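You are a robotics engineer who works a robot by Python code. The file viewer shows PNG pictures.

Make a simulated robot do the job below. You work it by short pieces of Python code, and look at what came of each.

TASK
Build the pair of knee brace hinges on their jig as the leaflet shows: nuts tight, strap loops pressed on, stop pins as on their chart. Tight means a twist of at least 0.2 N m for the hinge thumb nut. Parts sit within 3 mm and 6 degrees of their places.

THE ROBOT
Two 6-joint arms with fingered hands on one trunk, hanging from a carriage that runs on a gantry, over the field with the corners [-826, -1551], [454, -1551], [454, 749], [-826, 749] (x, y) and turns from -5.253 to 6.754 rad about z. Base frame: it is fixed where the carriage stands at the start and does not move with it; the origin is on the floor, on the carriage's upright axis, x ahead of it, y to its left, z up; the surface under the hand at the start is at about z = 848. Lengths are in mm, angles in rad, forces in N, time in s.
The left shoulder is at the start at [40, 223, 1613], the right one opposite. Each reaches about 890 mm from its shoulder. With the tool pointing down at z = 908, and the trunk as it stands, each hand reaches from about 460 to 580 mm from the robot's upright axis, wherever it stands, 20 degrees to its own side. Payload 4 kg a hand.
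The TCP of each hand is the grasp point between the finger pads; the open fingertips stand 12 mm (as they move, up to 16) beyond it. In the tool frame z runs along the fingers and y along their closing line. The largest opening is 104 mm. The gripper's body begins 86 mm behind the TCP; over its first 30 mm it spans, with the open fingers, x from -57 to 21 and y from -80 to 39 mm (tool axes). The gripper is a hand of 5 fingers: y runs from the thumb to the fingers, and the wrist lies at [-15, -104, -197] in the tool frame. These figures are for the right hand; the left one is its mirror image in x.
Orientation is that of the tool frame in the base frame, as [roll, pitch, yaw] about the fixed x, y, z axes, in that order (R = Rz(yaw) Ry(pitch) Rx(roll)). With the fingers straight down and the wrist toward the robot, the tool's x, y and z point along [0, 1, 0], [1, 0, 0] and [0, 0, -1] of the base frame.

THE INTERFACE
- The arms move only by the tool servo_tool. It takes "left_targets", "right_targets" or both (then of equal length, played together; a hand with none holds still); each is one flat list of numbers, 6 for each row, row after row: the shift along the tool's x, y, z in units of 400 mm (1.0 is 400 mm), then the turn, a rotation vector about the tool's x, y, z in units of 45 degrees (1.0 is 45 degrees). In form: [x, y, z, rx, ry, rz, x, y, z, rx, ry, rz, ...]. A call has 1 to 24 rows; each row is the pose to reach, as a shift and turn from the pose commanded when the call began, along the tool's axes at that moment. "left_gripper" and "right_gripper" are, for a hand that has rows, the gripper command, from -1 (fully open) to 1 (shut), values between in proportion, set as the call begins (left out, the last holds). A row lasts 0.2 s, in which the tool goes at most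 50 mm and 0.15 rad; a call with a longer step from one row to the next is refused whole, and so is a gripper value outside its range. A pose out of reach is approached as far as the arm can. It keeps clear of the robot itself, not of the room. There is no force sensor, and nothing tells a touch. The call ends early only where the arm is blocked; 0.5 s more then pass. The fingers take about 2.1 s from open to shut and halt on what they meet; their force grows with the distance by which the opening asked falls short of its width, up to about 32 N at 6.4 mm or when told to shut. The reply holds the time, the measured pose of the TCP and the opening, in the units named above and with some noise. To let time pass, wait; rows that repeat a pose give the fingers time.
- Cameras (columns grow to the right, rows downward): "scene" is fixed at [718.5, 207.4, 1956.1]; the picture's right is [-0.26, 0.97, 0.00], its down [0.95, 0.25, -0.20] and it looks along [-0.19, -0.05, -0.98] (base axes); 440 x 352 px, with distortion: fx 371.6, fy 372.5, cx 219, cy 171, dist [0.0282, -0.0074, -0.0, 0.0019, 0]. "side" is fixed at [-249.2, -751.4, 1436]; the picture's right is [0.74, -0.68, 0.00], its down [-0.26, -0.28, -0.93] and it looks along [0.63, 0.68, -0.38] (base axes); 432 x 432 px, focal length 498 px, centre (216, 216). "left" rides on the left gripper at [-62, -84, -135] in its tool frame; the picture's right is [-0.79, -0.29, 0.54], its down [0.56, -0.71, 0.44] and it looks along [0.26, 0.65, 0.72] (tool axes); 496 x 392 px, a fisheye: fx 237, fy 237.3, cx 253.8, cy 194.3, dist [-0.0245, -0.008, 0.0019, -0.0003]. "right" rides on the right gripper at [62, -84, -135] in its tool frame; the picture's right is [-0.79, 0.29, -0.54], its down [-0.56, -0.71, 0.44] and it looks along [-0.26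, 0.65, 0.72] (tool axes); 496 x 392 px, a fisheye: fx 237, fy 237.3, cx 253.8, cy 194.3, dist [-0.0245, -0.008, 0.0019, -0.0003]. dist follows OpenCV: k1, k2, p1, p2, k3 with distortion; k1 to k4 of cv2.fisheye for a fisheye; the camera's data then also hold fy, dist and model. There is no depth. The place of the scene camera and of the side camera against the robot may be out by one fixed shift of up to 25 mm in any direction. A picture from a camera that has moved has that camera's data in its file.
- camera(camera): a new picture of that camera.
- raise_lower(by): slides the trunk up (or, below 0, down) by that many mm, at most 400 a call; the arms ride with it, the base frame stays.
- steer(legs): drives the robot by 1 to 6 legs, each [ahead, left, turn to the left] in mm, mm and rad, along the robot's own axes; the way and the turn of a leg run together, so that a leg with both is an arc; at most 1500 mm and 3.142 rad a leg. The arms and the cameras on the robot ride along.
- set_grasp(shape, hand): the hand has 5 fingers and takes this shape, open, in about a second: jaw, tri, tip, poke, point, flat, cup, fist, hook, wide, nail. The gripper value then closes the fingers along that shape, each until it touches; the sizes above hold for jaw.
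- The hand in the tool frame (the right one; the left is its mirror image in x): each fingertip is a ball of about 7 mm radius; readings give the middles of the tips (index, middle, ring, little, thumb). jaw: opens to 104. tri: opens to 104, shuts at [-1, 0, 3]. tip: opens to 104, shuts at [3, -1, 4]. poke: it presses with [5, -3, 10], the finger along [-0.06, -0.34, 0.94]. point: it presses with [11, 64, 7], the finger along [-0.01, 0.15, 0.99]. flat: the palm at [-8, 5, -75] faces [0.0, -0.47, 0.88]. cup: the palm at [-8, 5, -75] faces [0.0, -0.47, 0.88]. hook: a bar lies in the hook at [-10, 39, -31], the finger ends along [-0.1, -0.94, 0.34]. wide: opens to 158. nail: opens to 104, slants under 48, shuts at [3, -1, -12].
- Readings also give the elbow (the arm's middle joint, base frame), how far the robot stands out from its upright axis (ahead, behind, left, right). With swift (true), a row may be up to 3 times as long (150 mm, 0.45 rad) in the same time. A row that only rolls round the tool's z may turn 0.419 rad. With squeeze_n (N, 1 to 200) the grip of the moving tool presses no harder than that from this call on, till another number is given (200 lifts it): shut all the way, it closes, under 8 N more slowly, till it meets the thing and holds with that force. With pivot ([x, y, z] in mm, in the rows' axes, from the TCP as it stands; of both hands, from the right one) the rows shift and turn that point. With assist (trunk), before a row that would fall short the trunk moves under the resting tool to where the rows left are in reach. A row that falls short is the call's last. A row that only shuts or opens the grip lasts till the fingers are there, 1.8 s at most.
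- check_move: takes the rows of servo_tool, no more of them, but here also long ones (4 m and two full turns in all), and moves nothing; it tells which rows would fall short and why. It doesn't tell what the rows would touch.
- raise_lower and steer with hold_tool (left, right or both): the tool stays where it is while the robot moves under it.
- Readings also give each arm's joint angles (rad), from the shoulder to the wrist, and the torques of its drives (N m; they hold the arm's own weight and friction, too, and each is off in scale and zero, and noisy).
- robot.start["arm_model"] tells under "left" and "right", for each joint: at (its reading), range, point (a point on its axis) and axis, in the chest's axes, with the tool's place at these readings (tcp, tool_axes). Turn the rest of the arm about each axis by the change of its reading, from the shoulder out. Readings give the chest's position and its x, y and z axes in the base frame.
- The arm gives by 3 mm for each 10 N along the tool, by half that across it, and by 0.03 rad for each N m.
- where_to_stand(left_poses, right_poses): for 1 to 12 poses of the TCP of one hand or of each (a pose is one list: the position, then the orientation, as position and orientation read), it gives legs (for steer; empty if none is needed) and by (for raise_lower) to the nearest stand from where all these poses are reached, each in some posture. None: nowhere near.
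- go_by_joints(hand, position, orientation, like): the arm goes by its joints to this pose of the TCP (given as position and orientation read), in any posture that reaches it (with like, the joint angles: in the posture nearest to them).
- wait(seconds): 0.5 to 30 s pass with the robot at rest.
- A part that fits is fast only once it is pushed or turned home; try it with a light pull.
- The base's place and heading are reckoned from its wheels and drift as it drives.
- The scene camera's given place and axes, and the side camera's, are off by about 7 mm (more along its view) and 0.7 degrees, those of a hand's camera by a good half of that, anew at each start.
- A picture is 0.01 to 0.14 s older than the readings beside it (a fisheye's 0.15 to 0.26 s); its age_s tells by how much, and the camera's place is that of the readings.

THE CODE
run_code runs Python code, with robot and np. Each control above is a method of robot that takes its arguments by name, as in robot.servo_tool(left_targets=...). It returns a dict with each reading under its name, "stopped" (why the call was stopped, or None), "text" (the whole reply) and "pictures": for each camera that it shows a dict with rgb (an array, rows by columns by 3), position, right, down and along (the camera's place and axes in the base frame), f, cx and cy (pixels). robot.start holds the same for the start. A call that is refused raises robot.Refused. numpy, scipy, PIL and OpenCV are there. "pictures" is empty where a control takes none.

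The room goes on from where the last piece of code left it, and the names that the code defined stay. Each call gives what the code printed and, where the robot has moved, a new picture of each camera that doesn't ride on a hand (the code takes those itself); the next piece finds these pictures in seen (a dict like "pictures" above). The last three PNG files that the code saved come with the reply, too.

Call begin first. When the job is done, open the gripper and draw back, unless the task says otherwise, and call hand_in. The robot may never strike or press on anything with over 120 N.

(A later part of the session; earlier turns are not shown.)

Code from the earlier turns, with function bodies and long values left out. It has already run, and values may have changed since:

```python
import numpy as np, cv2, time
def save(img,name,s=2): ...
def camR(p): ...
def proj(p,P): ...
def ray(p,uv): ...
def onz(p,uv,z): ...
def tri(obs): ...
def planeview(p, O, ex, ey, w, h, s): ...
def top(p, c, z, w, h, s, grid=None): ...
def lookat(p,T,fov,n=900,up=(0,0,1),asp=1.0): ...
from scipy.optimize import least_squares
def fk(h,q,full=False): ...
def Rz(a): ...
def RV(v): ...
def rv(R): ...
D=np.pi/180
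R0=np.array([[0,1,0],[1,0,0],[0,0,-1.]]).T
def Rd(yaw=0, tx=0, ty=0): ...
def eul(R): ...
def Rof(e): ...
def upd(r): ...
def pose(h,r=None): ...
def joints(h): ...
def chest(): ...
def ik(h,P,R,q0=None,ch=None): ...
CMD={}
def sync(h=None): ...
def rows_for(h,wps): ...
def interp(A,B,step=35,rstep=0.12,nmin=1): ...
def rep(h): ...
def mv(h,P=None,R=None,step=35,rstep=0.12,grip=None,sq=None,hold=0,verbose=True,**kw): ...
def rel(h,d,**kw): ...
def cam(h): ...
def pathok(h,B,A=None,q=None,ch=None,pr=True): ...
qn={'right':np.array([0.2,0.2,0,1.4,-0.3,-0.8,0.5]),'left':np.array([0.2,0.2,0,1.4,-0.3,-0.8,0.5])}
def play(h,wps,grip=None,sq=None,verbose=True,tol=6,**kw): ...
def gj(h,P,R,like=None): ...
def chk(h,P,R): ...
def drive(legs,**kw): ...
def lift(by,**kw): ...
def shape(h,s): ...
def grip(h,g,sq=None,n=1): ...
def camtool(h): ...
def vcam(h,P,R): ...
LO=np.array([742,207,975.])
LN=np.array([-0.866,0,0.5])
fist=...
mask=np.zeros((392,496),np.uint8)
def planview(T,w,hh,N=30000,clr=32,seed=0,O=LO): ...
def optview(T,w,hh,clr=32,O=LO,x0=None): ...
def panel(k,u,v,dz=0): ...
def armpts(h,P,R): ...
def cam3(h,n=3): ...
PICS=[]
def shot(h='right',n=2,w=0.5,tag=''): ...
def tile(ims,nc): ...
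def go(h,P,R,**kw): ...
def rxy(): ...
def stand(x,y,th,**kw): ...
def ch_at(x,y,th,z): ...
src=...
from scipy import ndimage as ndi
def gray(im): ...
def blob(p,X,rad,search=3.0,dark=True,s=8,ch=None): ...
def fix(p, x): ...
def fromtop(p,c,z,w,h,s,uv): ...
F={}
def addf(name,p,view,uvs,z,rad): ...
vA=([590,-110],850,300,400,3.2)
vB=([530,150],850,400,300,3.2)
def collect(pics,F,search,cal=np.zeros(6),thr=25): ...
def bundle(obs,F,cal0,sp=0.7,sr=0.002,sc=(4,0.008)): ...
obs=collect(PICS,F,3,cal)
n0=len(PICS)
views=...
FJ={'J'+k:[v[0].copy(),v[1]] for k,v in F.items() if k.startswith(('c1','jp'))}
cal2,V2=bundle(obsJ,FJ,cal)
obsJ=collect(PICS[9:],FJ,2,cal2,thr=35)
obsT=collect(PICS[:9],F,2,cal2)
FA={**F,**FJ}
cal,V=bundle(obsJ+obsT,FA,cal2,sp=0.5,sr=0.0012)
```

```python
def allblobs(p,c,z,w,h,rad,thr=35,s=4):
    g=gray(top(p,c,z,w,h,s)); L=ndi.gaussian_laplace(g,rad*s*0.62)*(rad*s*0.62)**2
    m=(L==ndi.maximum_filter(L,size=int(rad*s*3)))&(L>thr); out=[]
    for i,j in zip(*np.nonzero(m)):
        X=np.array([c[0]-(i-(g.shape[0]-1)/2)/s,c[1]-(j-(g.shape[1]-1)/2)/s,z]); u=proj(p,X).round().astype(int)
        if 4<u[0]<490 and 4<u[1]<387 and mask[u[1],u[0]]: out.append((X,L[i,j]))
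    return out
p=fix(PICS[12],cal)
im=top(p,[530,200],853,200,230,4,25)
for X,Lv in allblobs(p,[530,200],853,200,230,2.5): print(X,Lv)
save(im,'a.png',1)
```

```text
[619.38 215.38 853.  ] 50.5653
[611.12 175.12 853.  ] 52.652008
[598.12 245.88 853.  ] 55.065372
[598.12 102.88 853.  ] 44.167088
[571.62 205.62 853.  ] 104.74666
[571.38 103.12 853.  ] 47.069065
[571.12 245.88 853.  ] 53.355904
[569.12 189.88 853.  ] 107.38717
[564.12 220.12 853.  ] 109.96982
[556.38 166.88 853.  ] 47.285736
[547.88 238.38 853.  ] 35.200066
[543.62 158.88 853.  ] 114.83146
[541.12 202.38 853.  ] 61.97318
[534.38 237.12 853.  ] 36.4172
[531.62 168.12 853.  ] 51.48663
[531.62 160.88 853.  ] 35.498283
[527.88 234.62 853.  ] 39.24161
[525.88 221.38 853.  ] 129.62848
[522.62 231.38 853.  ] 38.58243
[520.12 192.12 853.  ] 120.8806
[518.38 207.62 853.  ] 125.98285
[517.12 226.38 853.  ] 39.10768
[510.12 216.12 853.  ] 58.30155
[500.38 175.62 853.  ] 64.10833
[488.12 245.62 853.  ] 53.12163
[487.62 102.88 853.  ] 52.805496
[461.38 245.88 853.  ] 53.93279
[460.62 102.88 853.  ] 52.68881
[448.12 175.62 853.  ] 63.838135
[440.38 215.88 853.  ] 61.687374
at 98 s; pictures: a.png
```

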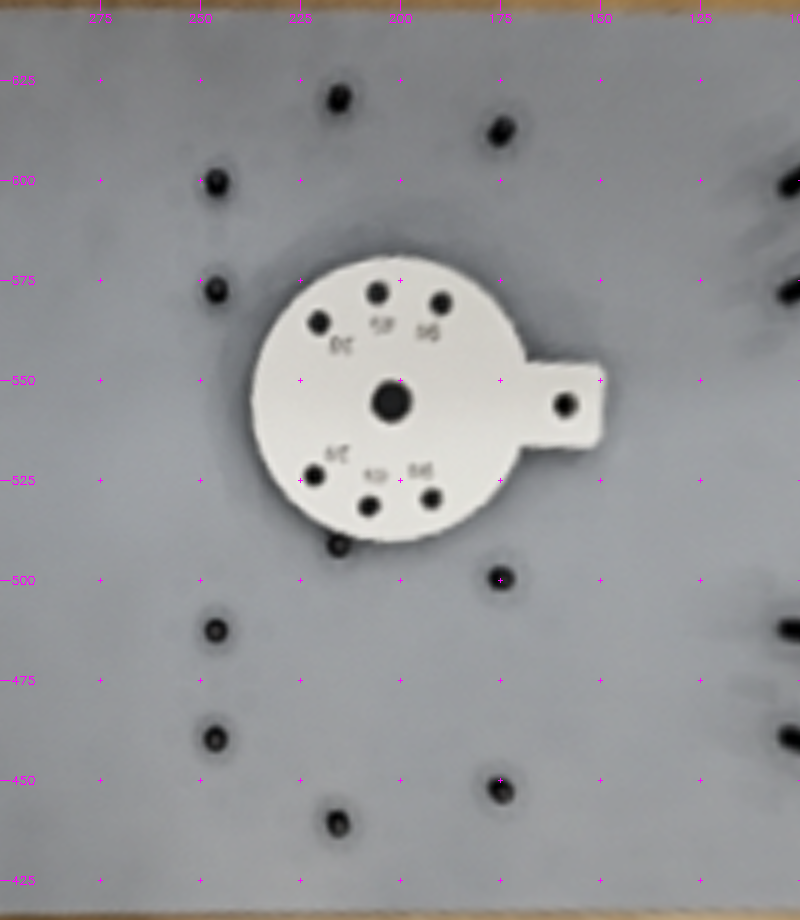

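```python
pins=[(619.4,215.4),(611.1,175.1),(598.1,245.9),(571.1,245.9),(500.4,175.6),(488.1,245.6),(461.4,245.9),(448.1,175.6),(440.4,215.9)]
holes=[(571.6,205.6),(569.1,189.9),(564.1,220.1),(543.6,158.9),(525.9,221.4),(520.1,192.1),(518.4,207.6)]
FJ={}
for i,xy in enumerate(pins): FJ['Jp%d'%i]=[onz(p,proj(p,[*xy,853]),852),2.6]
for i,xy in enumerate(holes): FJ['Jh%d'%i]=[onz(p,proj(p,[*xy,853]),858),2.4]
obsJ=collect(PICS[9:],FJ,3,cal,thr=35); cal2,V2=bundle(obsJ,FJ,cal)
obsJ=collect(PICS[9:],FJ,1.5,cal2,thr=35); 
F={k:v for k,v in F.items() if k.startswith(('b1','b2','c2'))}
obsT=collect(PICS[:9],F,3,cal2)
FA={**F,**FJ}; cal,V=bundle(obsJ+obsT,FA,cal2,sp=0.5,sr=0.0012)
for i in V: print(i,V[i][:3],V[i][3:]/D,sum(1 for o in obsJ+obsT if o[1]==i))
for k in FA: print(k,FA[k][0],sum(1 for o in obsJ+obsT if o[0]==k))
```

```text
n 168 rms px 0.14973730631641768 med 0.07063656889646097 cal [3.11 0.26 6.47] [-0.47  0.07  0.21] sd [0.69 0.57 1.01] [0.16 0.13 0.18]
n 223 rms px 0.12293829103056535 med 0.06409110154625353 cal [2.36 0.51 6.17] [-0.49  0.27  0.37] sd [0.54 0.44 0.71] [0.1  0.1  0.09]
0 [-0.05 -0.17 -0.69] [ 0.03 -0.04 -0.02] 12
1 [-0.15 -0.33 -0.15] [ 0.02 -0.02  0.03] 9
2 [0.31 1.08 0.03] [-0.04  0.02 -0.01] 6
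3 [ 0.12  0.07 -0.04] [-0.    0.01  0.  ] 13
4 [-0.38  0.11  0.48] [ 0.02 -0.01 -0.  ] 5
5 [-0.13 -0.29  0.19] [0.02 0.   0.02] 3
6 [-1.35 -0.75 -0.04] [-0.   -0.    0.11] 7
7 [-0.27  0.6  -0.23] [-0.02 -0.04 -0.04] 7
8 [ 0.76  0.36 -0.12] [-0.03  0.04 -0.01] 6
9 [-0.38  0.19 -0.09] [-0.03 -0.03  0.01] 13
10 [ 0.25 -0.13  1.36] [ 0.01  0.02 -0.  ] 14
11 [-0.11 -0.42  0.03] [ 0.01 -0.01  0.08] 16
12 [ 1.07  0.26 -0.17] [ 0.    0.02 -0.03] 15
13 [-0.07  1.14 -0.55] [-0.02 -0.    0.  ] 11
14 [-0.19 -0.71  0.05] [ 0.06 -0.02 -0.03] 13
15 [ 0.53  0.06 -0.01] [-0.04  0.07  0.01] 14
16 [0.13 0.95 0.33] [-0.02  0.01 -0.03] 7
17 [-1.06 -0.07 -0.11] [ 0.   -0.04  0.02] 3
18 [ 0.28  0.02 -0.15] [-0.01 -0.01 -0.  ] 16
19 [ 0.08 -0.08 -0.16] [ 0.01 -0.02 -0.06] 16
20 [-0.16 -0.14  0.69] [-0.02  0.03  0.05] 9
21 [ 0.45 -0.95  0.28] [ 0.06  0.02 -0.02] 8
b1_0 [529.78 -44.97 854.84] 9
b1_1 [521.04 -57.94 854.48] 9
b1_2 [506.47 -63.54 853.76] 7
b1_3 [494.56 -13.84 855.88] 7
b1_4 [482.8  -24.02 854.98] 6
b1_5 [478.99 -39.19 854.28] 6
b2_0 [ 468.25 -198.58  856.  ] 0
b2_1 [ 470.69 -214.42  856.  ] 0
b2_2 [ 463.38 -229.35  856.  ] 0
b2_3 [ 424.94 -198.48  863.72] 3
b2_4 [ 422.95 -213.99  863.88] 3
b2_5 [ 430.2  -227.69  863.93] 3
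c2_0 [ 543.77 -166.33  861.25] 5
c2_1 [ 520.15 -198.59  860.91] 4
c2_2 [ 518.   -214.21  860.82] 3
c2_3 [ 525.16 -228.42  860.84] 3
Jp0 [619.47 214.58 851.93] 8
Jp1 [611.45 173.81 851.54] 7
Jp2 [597.98 245.17 852.46] 10
Jp3 [571.13 245.28 852.28] 10
Jp4 [499.85 173.95 851.04] 11
Jp5 [486.97 245.35 850.62] 11
Jp6 [460.01 245.32 849.83] 10
Jp7 [446.89 173.97 850.84] 12
Jp8 [438.58 214.67 849.73] 9
Jh0 [568.28 206.44 863.28] 9
Jh1 [565.99 191.19 862.87] 8
Jh2 [561.33 220.4  862.85] 9
Jh3 [542.37 159.41 857.71] 7
Jh4 [525.09 221.17 857.58] 11
Jh5 [519.47 191.96 856.26] 11
Jh6 [517.72 207.44 856.34] 12
at 98 s; pictures: none, as the robot has not moved
```

```python
CAL={'right':cal.copy(),'left':np.zeros(6)}
def C_(p): return fix(p,CAL[p['h']])
def views_of(T,ids,fov,n=380,nc=4): return tile([lookat(C_(PICS[i]),T,fov,n) for i in ids],nc)
save(views_of([502,-34,862],[0,1,2,3,4,5,6,7],105),'a.png',1)
save(views_of([448,-210,872],[0,1,2,3,6,7],105,nc=3,n=480),'b.png',1)
save(views_of([650,-75,855],[0,1,3,4,5,6],130,nc=3,n=480),'c.png',1)
```

```text
at 98 s; pictures: a.png, b.png, c.png
```

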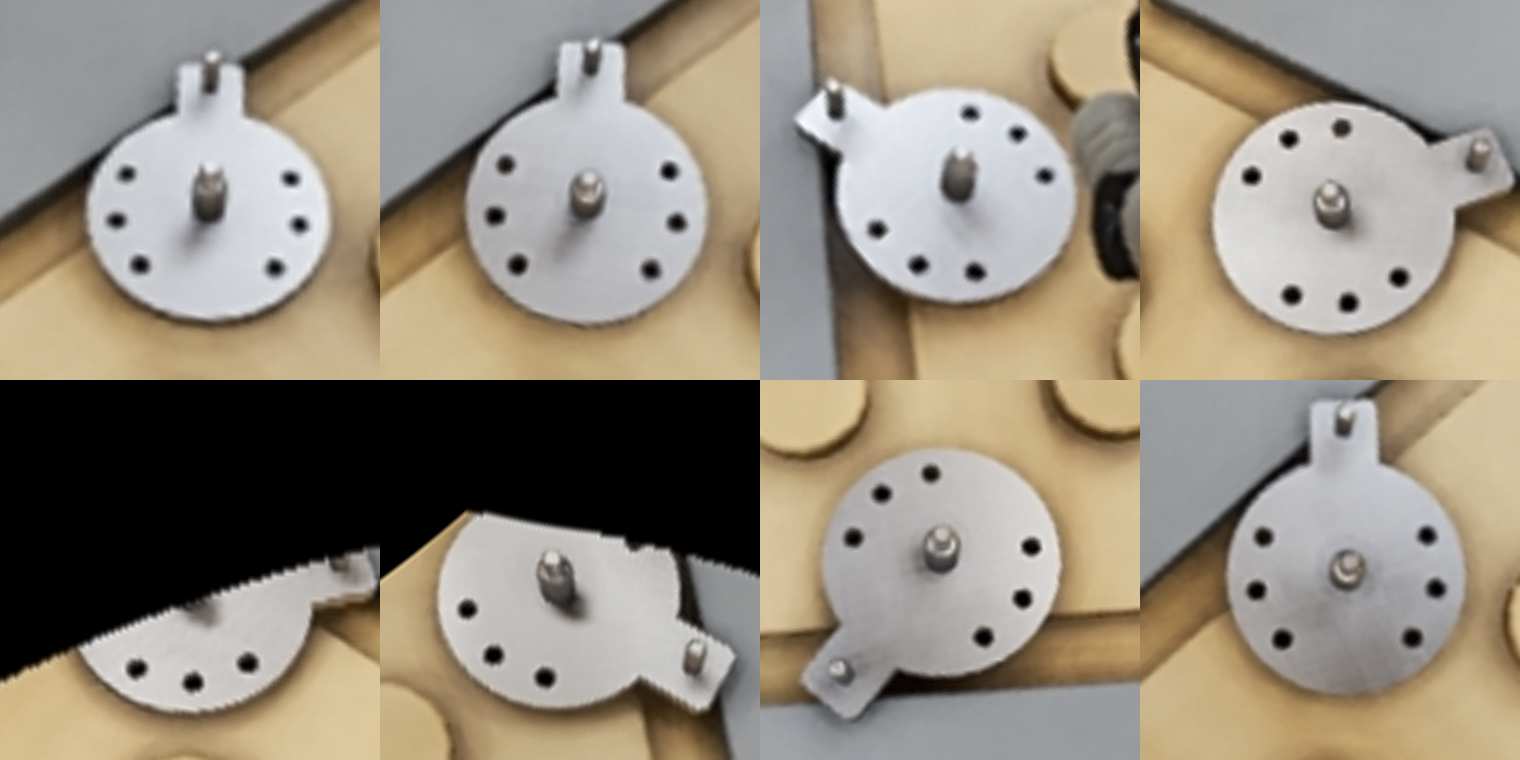

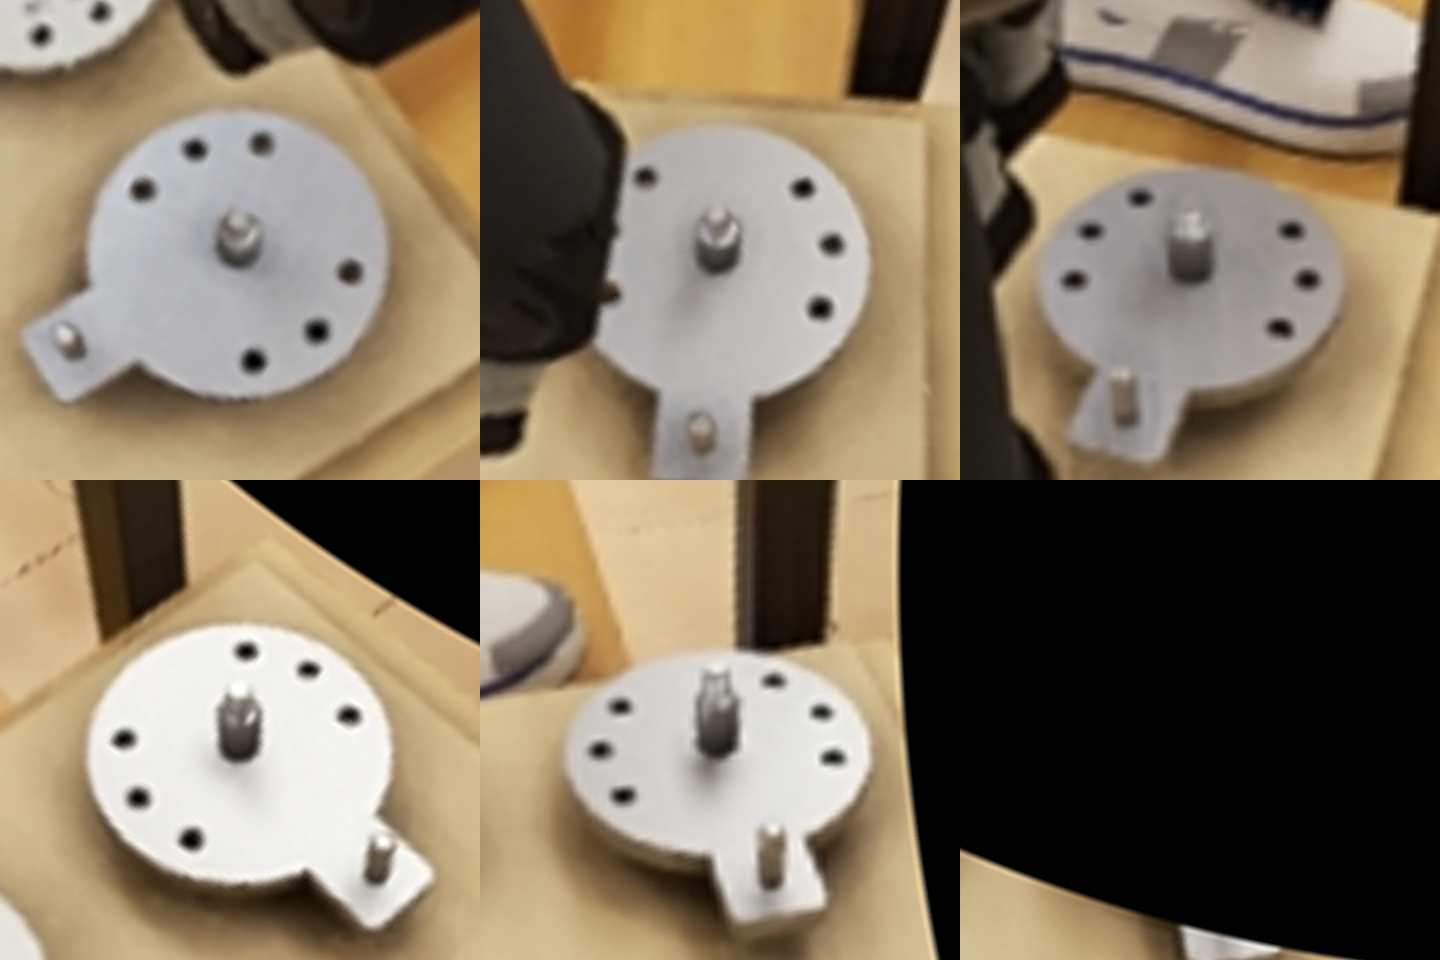

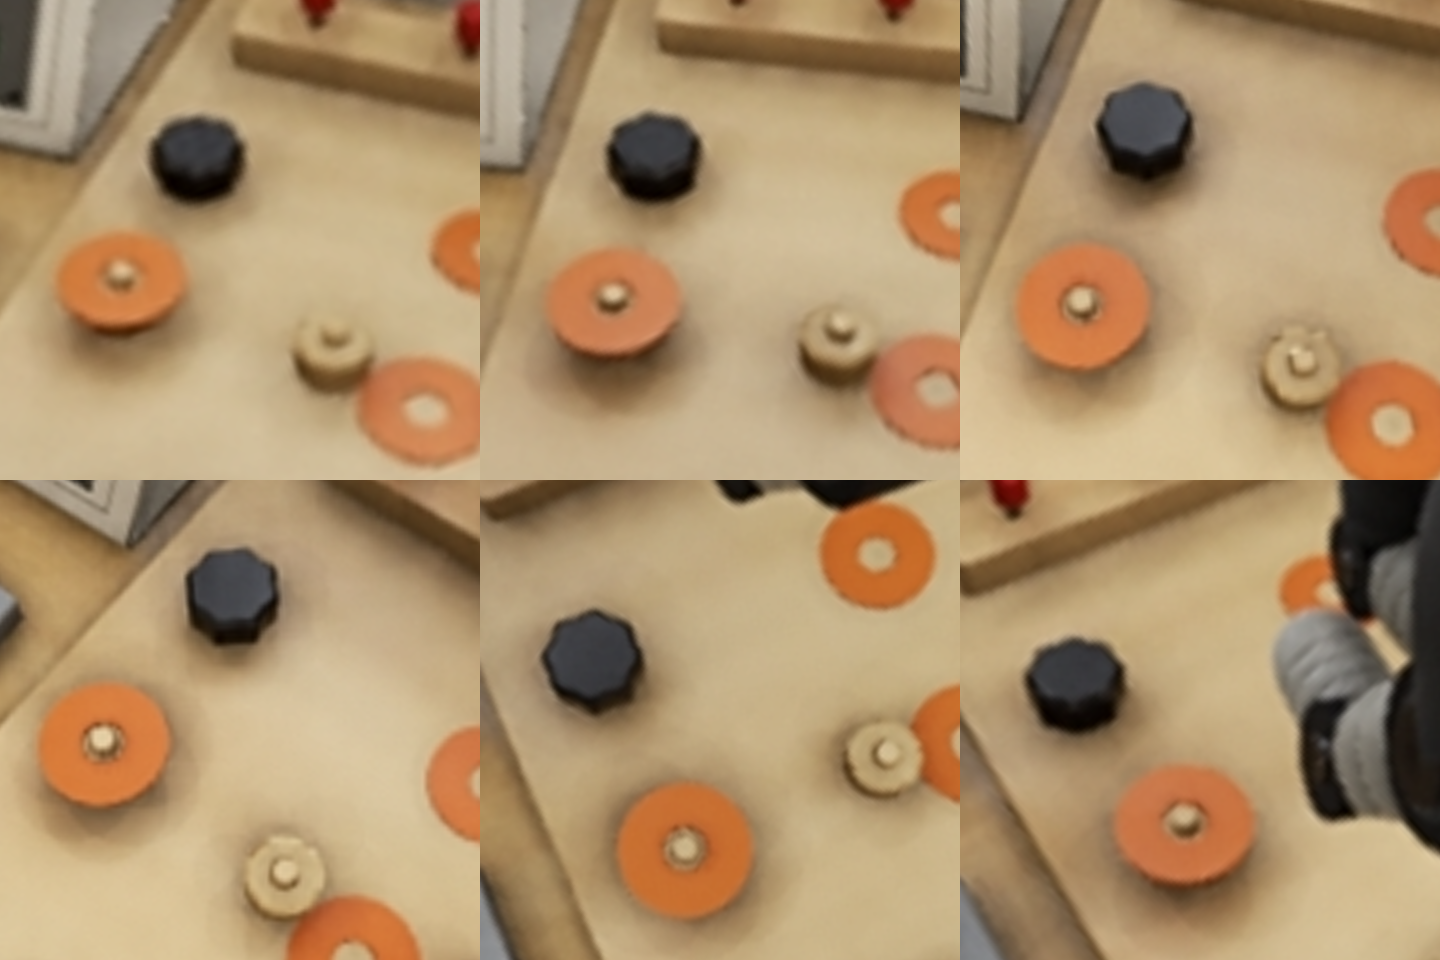

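```python
def pose_for(h,cp,T,uv,roll):
    # tool pose that puts the camera at cp with T at pixel uv; roll (deg) about the line of sight
    t,Rc=camtool(h); vc=vcam(h,np.zeros(3),np.eye(3)); d=ray(vc,np.array(uv,float)); w=np.asarray(T,float)-cp; w/=np.linalg.norm(w)
    a=np.array([0,0,1.])-d*d[2]; a/=np.linalg.norm(a); b=np.array([0,0,-1.])+w*w[2]; b/=np.linalg.norm(b)
    R=RV(w*roll*D)@np.array([w,b,np.cross(w,b)]).T@np.array([d,a,np.cross(d,a)])
    return cp-R@t,R
def clear(h,P,R,pts=fist):
    W=P+(pts*np.array([1 if h=='right' else -1,1,1]))@R.T
    lf=np.where((W[:,1]>-30)&(W[:,1]<445),(W-LO)@LN,999).min()
    return W[:,2].min(),lf
def findview(h,T,dist,el,azs,zmin=893,N=1500,seed=0):
    rng=np.random.default_rng(seed); out=[]
    for i in range(N):
        az=rng.uniform(*azs)*D; cp=np.array(T)-dist*np.array([np.cos(az)*np.cos(el*D),np.sin(az)*np.cos(el*D),-np.sin(el*D)])
        uv=np.array([rng.uniform(60,190),rng.uniform(70,320)])
        if np.hypot(uv[0]-254,uv[1]-194)>195: continue
        if h=='left': uv[0]=2*253.8-uv[0]
        P,R=pose_for(h,cp,T,uv,rng.uniform(-70,70)); z,lf=clear(h,P,R)
        if z<zmin or lf<35: continue
        out.append((np.linalg.norm(rv(R@Rd(az/D).T)),P,R,az/D,uv))
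    out.sort(key=lambda o:o[0])
    for o in out[:40]:
        ok,q=pathok(h,(o[1],o[2]),pr=False)
        if ok and armpts(h,o[1],o[2])[:,2].min()>zmin+60: return o[1],o[2]
    print('none',len(out))
go('right',[520,230,1000],Rd(30,0,0),verbose=False)
ims=[]
for T,dist,el,azs in [([540,400,858],150,30,(50,90)),([540,200,856],150,28,(40,70))]:
    v=findview('right',T,dist,el,azs)
    if v:
        print(v[0],rv(R0.T@v[1])/D,clear('right',*v))
        go('right',v[0]+[0,0,40],v[1],verbose=False); go('right',*v); p=shot(n=3); ims.append(lookat(C_(p),T,150,1100,asp=0.6)); go('right',v[0]+[0,0,40],v[1],verbose=False)
for i,n in zip(ims,'abc'): save(i,n+'.png',1)
```

```text
[648.33 346.04 919.05] [-45.98 -34.19 -69.35] (np.float64(893.1612497308168), np.float64(57.86038986266187))
right at [648.6 342.4 919.4] dev [ 0.27 -3.64  0.35] rotdev(deg) [-0.19 -0.3  -0.04] w 0.1 t 103.2
none 0
at 105 s; pictures: scene, side, a.png
```

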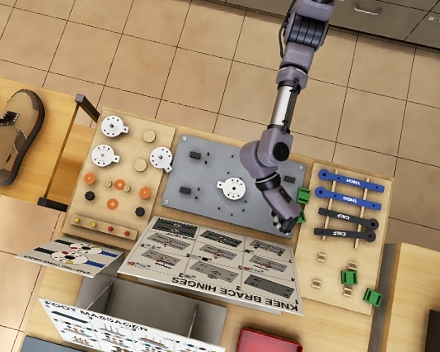

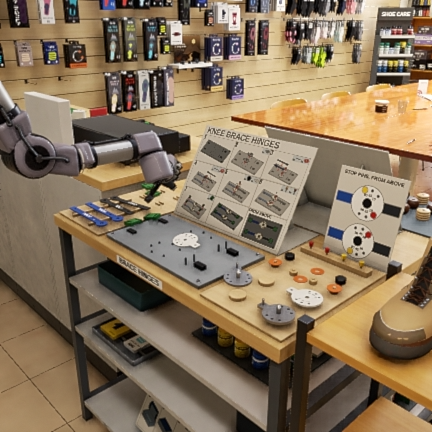

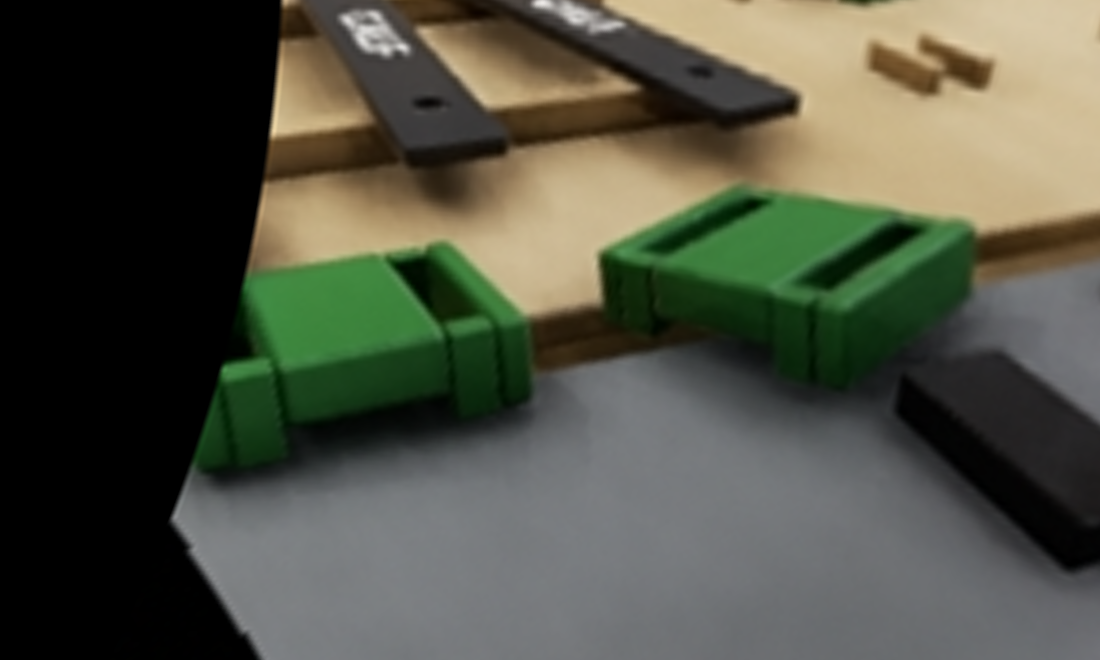

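```python
src=r'''
def inchest(h,P,R):
    c,C=chest(); return c+C@np.array(P,float),C@R
def park(h):
    sg=1 if h=='left' else -1
    P,R=inchest(h,[300,sg*330,-395],Rd(0,-20,0))
    A=CMD[h][0]
    if A[2]<P[2]-5:
        go(h,[A[0]-(20 if A[0]>600 else 0),A[1],min(P[2],max(A[2]+60,1000))],CMD[h][1],verbose=False)
    go(h,P,R)
'''
open('/workdir/lib8.py','w').write(src); exec(src)
for h in ['right','left']:
    sg=1 if h=='left' else -1
    P,R=inchest(h,[300,sg*330,-395],Rd(0,-20,0)); q,e,m=ik(h,P,R,qn[h]); print(q,e,m,fk(h,q,True)[2][3])
go('right',[540,240,1020],Rd(20,-10,0))
park('right'); park('left')
```

```text
[-0.92  0.62  0.    2.36 -0.4  -0.53  0.93] 4.525619895734078e-13 0.1558362088496663 [-165.98 -421.61 -193.53]
[-0.92  0.62  0.    2.36 -0.4  -0.53  0.93] 2.034609413962331e-13 0.15587837192617604 [-165.86  421.87 -193.36]
right at [ 542.1  239.3 1021.1] dev [ 2.1 -0.7  1.1] rotdev(deg) [-0.1  -0.22  0.07] w 0.1 t 107.2
right at [ 306.9  179.9 1079.3] dev [-3.   -1.51  0.53] rotdev(deg) [-0.06  0.02 -0.09] w 0.1 t 110.6
path left err 3.8 margin 0.12 jump 0.40 [-0.87  1.18  0.    2.39  0.07 -0.85  1.14]
Traceback (most recent call last):
  File "code29", line 18, in <module>
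    park('right'); park('left')
                   ~~~~^^^^^^^^
RuntimeError: path not ok
at 111 s; pictures: scene, side
```

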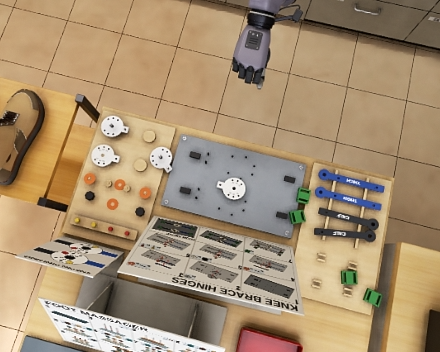

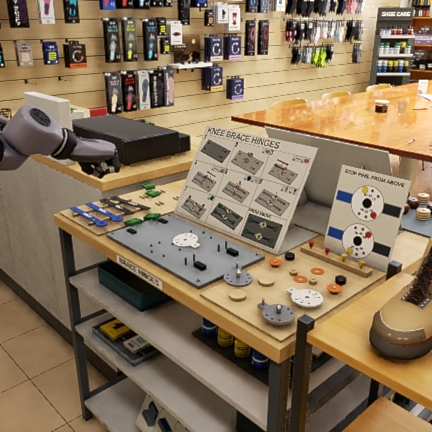

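```python
shape('left','fist'); grip('left',1)
stand(10,-100,0.0)
n1=len(PICS)
views=[([480,170,960],Rd(0,10,0)),([520,200,930],Rd(-30,15,0)),([500,160,930],Rd(-70,0,0)),([470,140,960],Rd(-40,20,-20)),([540,170,930],Rd(0,25,-15)),([560,150,940],Rd(10,0,-30)),([500,170,930],Rd(0,-20,0)),
 ([500,160,940],Rd(10,10,25)),([560,230,940],Rd(40,10,0)),([570,250,940],Rd(80,10,0)),([540,260,940],Rd(110,0,0)),([560,270,960],Rd(70,-20,-20)),([540,210,930],Rd(50,25,15))]
Mx=np.diag([-1.,1,1]); My=np.diag([1.,-1,1])
go('left',[470,250,1010],Rd(0,0,0))
for P,R in views:
    P=[P[0],410-P[1],P[2]]; R=My@R@Mx
    try: go('left',P,R,verbose=False); shot('left',tag='cal')
    except RuntimeError as e: print(P,e)
save(tile([p['rgb'] for p in PICS[n1:]],4),'a.png',0.8); print(n1,len(PICS))
```

```text
left fist 0.3 [[-7.2, -5.2, -55.8], [10.0, -7.1, -55.4], [25.2, -10.3, -57.4], [42.3, -11.4, -60.3], [-22.3, 20.6, -20.5]]
left w 0.3 tips [[-6.8, -5.7, -57.0], [9.7, -7.2, -57.6], [26.1, -10.7, -62.4], [42.0, -11.0, -66.7], [-20.3, 18.4, -18.8]]
drive None [13.7, -100.3, 0.007] [12.1, -101.5, 1473.6]
left at [ 469.6  249.  1009.5] dev [-0.4 -1.  -0.5] rotdev(deg) [ 0.06 -0.03  0.24] w 0.3 t 118.4
23 36
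at 147 s; pictures: scene, side, a.png
```

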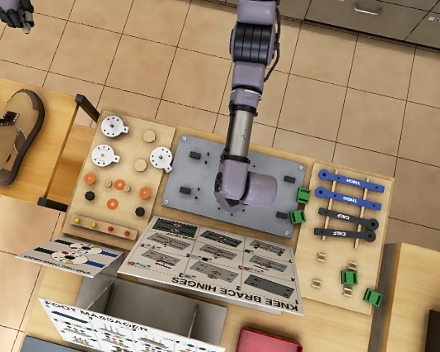

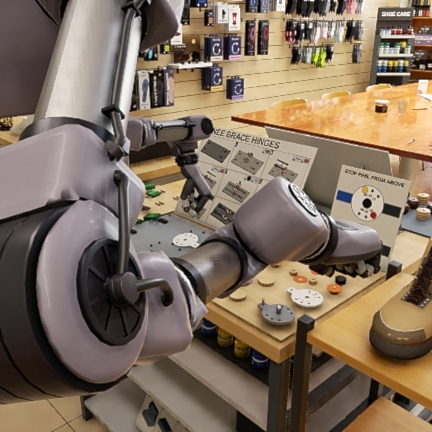

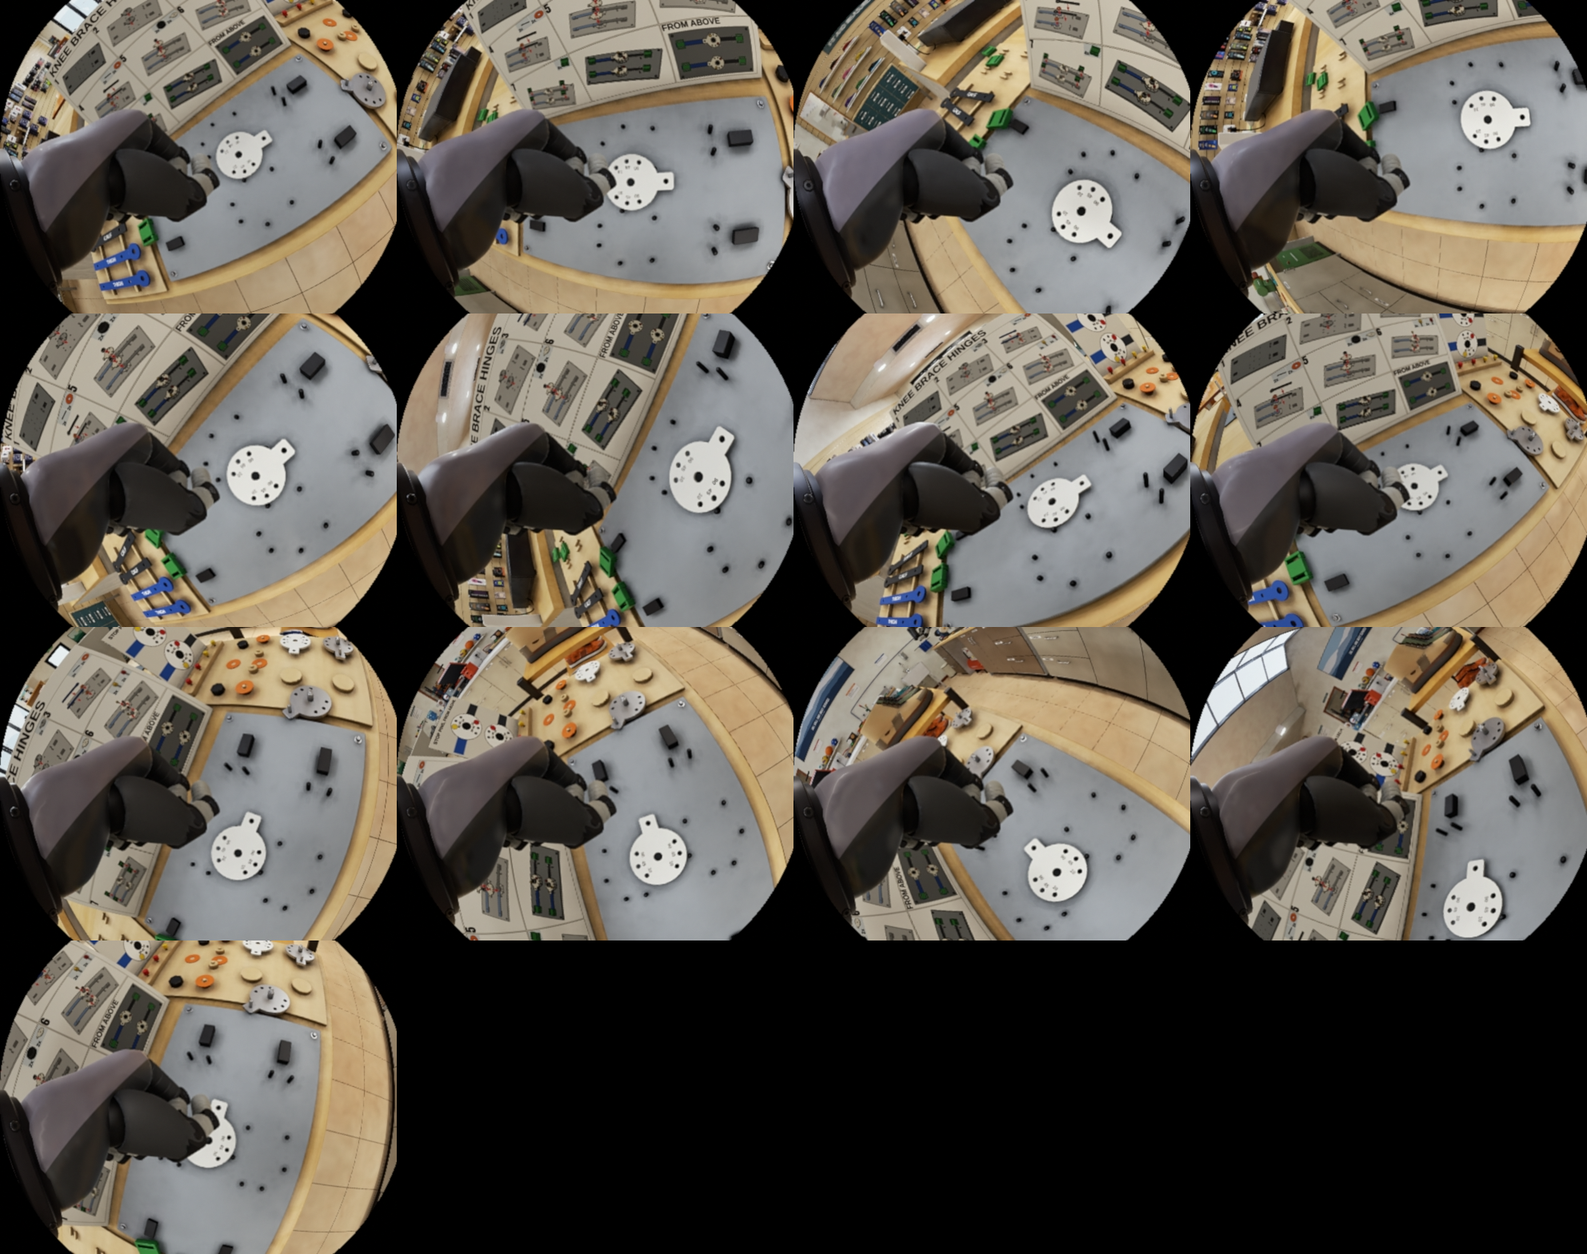

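```python
maskR=mask.copy(); maskL=np.zeros_like(mask); cv2.circle(maskL,(254,194),240,1,-1); maskL[:12]=0; maskL[-12:]=0
cv2.fillPoly(maskL,[(np.array([[1015-430,440],[1015-470,350],[1015-640,235],[1015-720,245],[0,330],[0,784],[1015-700,784],[1015-690,560],[1015-500,550]])/2).astype(np.int32)],0)
def coarse(p,pts,rng=25,rad=2.5,angs=np.arange(-2,2.1,0.5),s=2,cap=60):
    pts=np.array(pts); c=pts.mean(0); w=np.ptp(pts[:,1])+2*rng+40; h=np.ptp(pts[:,0])+2*rng+40
    pz=onz(p,proj(p,pts),c[2])
    g=gray(top(p,c,c[2],w,h,s)); L=np.clip(ndi.gaussian_laplace(g,rad*s*0.62)*(rad*s*0.62)**2,0,cap)
    sh=np.arange(-rng,rng+.1,0.5); DX,DY=np.meshgrid(sh,sh,indexing='ij'); best=(-1,)
    for a in angs:
        q=(pz-c)@Rz(a*D).T; S=0
        for x,y,_ in q: S=S+ndi.map_coordinates(L,[(g.shape[0]-1)/2-(x+DX)*s,(g.shape[1]-1)/2-(y+DY)*s],order=1)
        i=np.unravel_index(S.argmax(),S.shape)
        if S[i]>best[0]: best=(S[i],DX[i],DY[i],a)
    return (pts-c)@Rz(best[3]*D).T+c+[best[1],best[2],0],best
keys=list(FJ); Xn,b=coarse(PICS[26],[FJ[k][0] for k in keys]); print(b)
FL={k:[Xn[i].copy(),FJ[k][1]] for i,k in enumerate(keys)}
mask=maskL
obsL=collect([PICS[i] for i in (23,24,25,26,27,28,29)],FL,5,np.zeros(6),thr=35); calL,V2=bundle(obsL,FL,np.zeros(6))
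obsL=collect(PICS[23:36],FL,3,calL,thr=35); calL,V2=bundle(obsL,FL,calL,sp=0.55,sr=0.0012)
obsL=collect(PICS[23:36],FL,1.6,calL,thr=35); calL,V2=bundle(obsL,FL,calL,sp=0.55,sr=0.0012)
mask=maskR
for i in V2: print(i,V2[i][:3],V2[i][3:]/D,sum(1 for o in obsL if o[1]==i))
for k in FL: print(k,FL[k][0],FL[k][0]-FJ[k][0],sum(1 for o in obsL if o[0]==k))
CAL['left']=calL.copy()
```

```text
(np.float32(683.4978), np.float64(-4.0), np.float64(0.0), np.float64(0.0))
n 88 rms px 0.13385901250300886 med 0.07072024676199362 cal [ 2.74 -2.98  3.98] [ 0.32  0.13 -0.3 ] sd [1.05 1.1  1.77] [0.25 0.18 0.3 ]
n 172 rms px 0.14372971119695246 med 0.08057046689393133 cal [ 2.49 -3.3   4.22] [ 0.04  0.23 -0.18] sd [0.64 0.54 0.99] [0.14 0.11 0.16]
n 171 rms px 0.14142105807840552 med 0.07652587822040857 cal [ 2.46 -3.32  4.23] [ 0.05  0.25 -0.13] sd [0.64 0.53 1.01] [0.14 0.11 0.15]
23 [ 0.02 -0.55 -0.14] [ 0.02 -0.   -0.04] 13
24 [0.22 0.15 0.12] [-0.03  0.01 -0.09] 12
25 [-0.25 -0.53 -0.23] [-0.01 -0.02 -0.09] 16
26 [-0.29 -0.62  0.07] [ 0.12 -0.02  0.06] 16
27 [ 0.98  0.31 -0.26] [0.01 0.02 0.02] 14
28 [-0.05 -0.31  0.62] [0.09 0.03 0.16] 15
29 [ 0.6   0.31 -1.08] [-0.02  0.02 -0.02] 10
30 [-0.32  0.11  0.03] [-0.   -0.01  0.04] 9
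31 [ 0.11  0.62 -0.46] [-0.06  0.   -0.03] 14
32 [ 0.16 -0.29  0.27] [ 0.02  0.02 -0.01] 16
33 [-0.47 -0.51 -0.17] [-0.   -0.01  0.03] 16
34 [-0.41  0.72  0.81] [-0.04 -0.04 -0.01] 11
35 [0.19 0.58 0.41] [-0.02  0.01  0.01] 9
Jp0 [620.68 213.29 851.44] [ 1.22 -1.29 -0.49] 9
Jp1 [612.03 172.22 851.92] [ 0.58 -1.59  0.38] 10
Jp2 [599.39 244.12 851.58] [ 1.41 -1.06 -0.88] 6
Jp3 [572.18 244.26 851.48] [ 1.06 -1.02 -0.8 ] 7
Jp4 [499.82 172.36 850.27] [-0.03 -1.59 -0.77] 12
Jp5 [486.89 244.48 850.72] [-0.08 -0.87  0.1 ] 11
Jp6 [459.7  244.53 850.55] [-0.31 -0.79  0.72] 12
Jp7 [446.38 172.45 849.55] [-0.51 -1.52 -1.29] 12
Jp8 [438.32 213.63 850.31] [-0.25 -1.04  0.58] 12
Jh0 [568.95 205.08 862.76] [ 0.67 -1.36 -0.51] 11
Jh1 [566.53 189.52 862.4 ] [ 0.54 -1.67 -0.47] 11
Jh2 [561.92 219.15 862.62] [ 0.59 -1.25 -0.23] 9
Jh3 [542.73 157.91 857.58] [ 0.36 -1.5  -0.13] 12
Jh4 [525.42 219.99 857.06] [ 0.33 -1.17 -0.52] 11
Jh5 [519.75 190.58 855.61] [ 0.28 -1.37 -0.65] 13
Jh6 [517.99 206.25 855.56] [ 0.27 -1.19 -0.78] 13
at 147 s; pictures: none, as the robot has not moved
```

```python
src=r'''
def moved(p,t,c=np.array([530,200,0.])):
    # picture's camera, carried by a planar transform t=(dx,dy,dth[,dz]) about c
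    q=dict(p); R=Rz(t[2]); q['position']=R@(np.asarray(p['position'])-c)+c+np.array([t[0],t[1],t[3] if len(t)>3 else 0])
    for k in ['right','down','along']: q[k]=R@np.asarray(p[k])
    return q
'''
open('/workdir/lib9.py','w').write(src); exec(src)
allobs=obsJ+obsT+obsL
names=sorted({o[0] for o in allobs if sum(1 for q in allobs if q[0]==o[0])>=3}); allobs=[o for o in allobs if o[0] in names]
ids=sorted({o[1] for o in allobs}); ni={k:i for i,k in enumerate(names)}
by={i:([ni[o[0]] for o in allobs if o[1]==i],np.array([o[2] for o in allobs if o[1]==i]),np.array([0.3 if o[0].startswith('Jp') else 0.12 for o in allobs if o[1]==i])) for i in ids}
def f(x):
    V=x[15:15+6*len(ids)].reshape(-1,6); X=x[15+6*len(ids):].reshape(-1,3); res=[]
    for j,i in enumerate(ids):
        p=fix(PICS[i],x[:6]+V[j]) if PICS[i]['h']=='right' else moved(fix(PICS[i],x[6:12]+V[j]),x[12:15])
        res.append(((proj(p,X[by[i][0]])-by[i][1])/by[i][2][:,None]).ravel())
    return np.concatenate(res+[(V[:,:3]/0.55).ravel(),(V[:,3:]/0.0012).ravel(),x[:3]/4,x[3:6]/0.008,x[6:9]/4,x[9:12]/0.008])
x0=np.r_[CAL['right'],CAL['left'],0,1.3,0,np.zeros(6*len(ids)),np.array([FA[k][0] for k in names]).ravel()]
s=least_squares(f,x0,loss='soft_l1',x_scale='jac',max_nfev=25); x=s.x; sd=np.sqrt(np.diag(np.linalg.pinv(s.jac.T@s.jac)))
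print(x[:3],x[3:6]/D,sd[:3],'\n',x[6:9],x[9:12]/D,sd[6:9],x[12:15])
CAL['right']=x[:6].copy(); CAL['left']=x[6:12].copy()
XW=dict(zip(names,x[15+6*len(ids):].reshape(-1,3)))
for k in names: print(k,XW[k])
def circ3(P):
    P=np.array(P); c=P.mean(0); U,S,Vt=np.linalg.svd(P-c); q=(P-c)@Vt[:2].T
    s=least_squares(lambda x:np.linalg.norm(q-x[:2],axis=1)-x[2],[0,0,26]); ctr=c+s.x[:2]@Vt[:2]; return ctr,s.x[2],Vt[2]
H=[XW['Jh%d'%i] for i in (2,0,1,4,6,5)]; ctr,rr,nn=circ3(H); t=XW['Jh3']-ctr; print(ctr,rr,nn,np.linalg.norm(t),[round(np.arccos((h-ctr)@t/np.linalg.norm(t)/np.linalg.norm(h-ctr))/D,1) for h in H])
H=[XW['b1_%d'%i] for i in range(6)]; print(circ3(H))
go('left',[500,200,1000],Rd(0,0,0),verbose=False)
stand(40,270,0.0); n2=len(PICS)
for P,R in [([480,560,960],Rd(0,10,0)),([560,620,935],Rd(0,15,0)),([560,500,935],Rd(0,15,0)),([500,490,935],Rd(-30,10,0)),([650,610,950],Rd(0,0,0)),([680,630,940],Rd(-30,0,0))]:
    try: go('left',P,R,verbose=False); shot('left',tag='ltray')
    except RuntimeError as e: print(P,e)
save(tile([p['rgb'] for p in PICS[n2:]],3),'a.png',1); print(n2,len(PICS))
save(top(C_(PICS[n2]),[580,520],852,340,420,3,50),'b.png',1)
```

```text
[2.36 0.59 5.62] [-0.43  0.3   0.35] [0.49 0.41 0.62] 
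 [ 2.92 -2.94  4.99] [ 0.07  0.21 -0.21] [0.5  0.48 0.67] [-0.06  1.31  0.  ]
Jh0 [568.54 206.44 862.85]
Jh1 [566.25 191.03 862.34]
Jh2 [561.53 220.46 862.54]
Jh3 [542.52 159.41 857.7 ]
Jh4 [525.15 221.19 857.16]
Jh5 [519.55 191.87 855.84]
Jh6 [517.77 207.43 855.87]
Jp0 [619.98 214.72 851.52]
Jp1 [611.72 173.84 851.59]
Jp2 [598.57 245.36 851.78]
Jp3 [571.53 245.45 851.64]
Jp4 [499.83 173.73 850.54]
Jp5 [486.79 245.43 850.65]
Jp6 [459.73 245.41 850.33]
Jp7 [446.68 173.68 850.1 ]
Jp8 [438.43 214.65 850.02]
b1_0 [529.69 -44.87 855.29]
b1_1 [520.96 -57.83 854.91]
b1_2 [506.38 -63.44 854.2 ]
b1_3 [494.44 -13.73 856.28]
b1_4 [482.66 -23.94 855.43]
b1_5 [478.87 -39.12 854.72]
b2_3 [ 424.89 -198.45  864.11]
b2_4 [ 422.9  -213.95  864.25]
b2_5 [ 430.18 -227.65  864.33]
c2_0 [ 543.73 -166.17  861.8 ]
c2_1 [ 520.12 -198.45  861.39]
c2_2 [ 517.96 -214.05  861.33]
c2_3 [ 525.13 -228.25  861.36]
[543.07 202.44 859.33] 26.014224641134227 [ 0.14  0.02 -0.99] 43.06322793653765 [np.float64(134.9), np.float64(99.9), np.float64(65.0), np.float64(135.1), np.float64(100.0), np.float64(65.0)]
(array([504.78, -37.54, 855.32]), np.float64(25.966082157677313), array([-0.02, -0.04,  1.  ]))
drive None [41.5, 268.2, -0.001] [41.3, 267.1, 1473.1]
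36 42
at 163 s; pictures: scene, side, a.png, b.png
```

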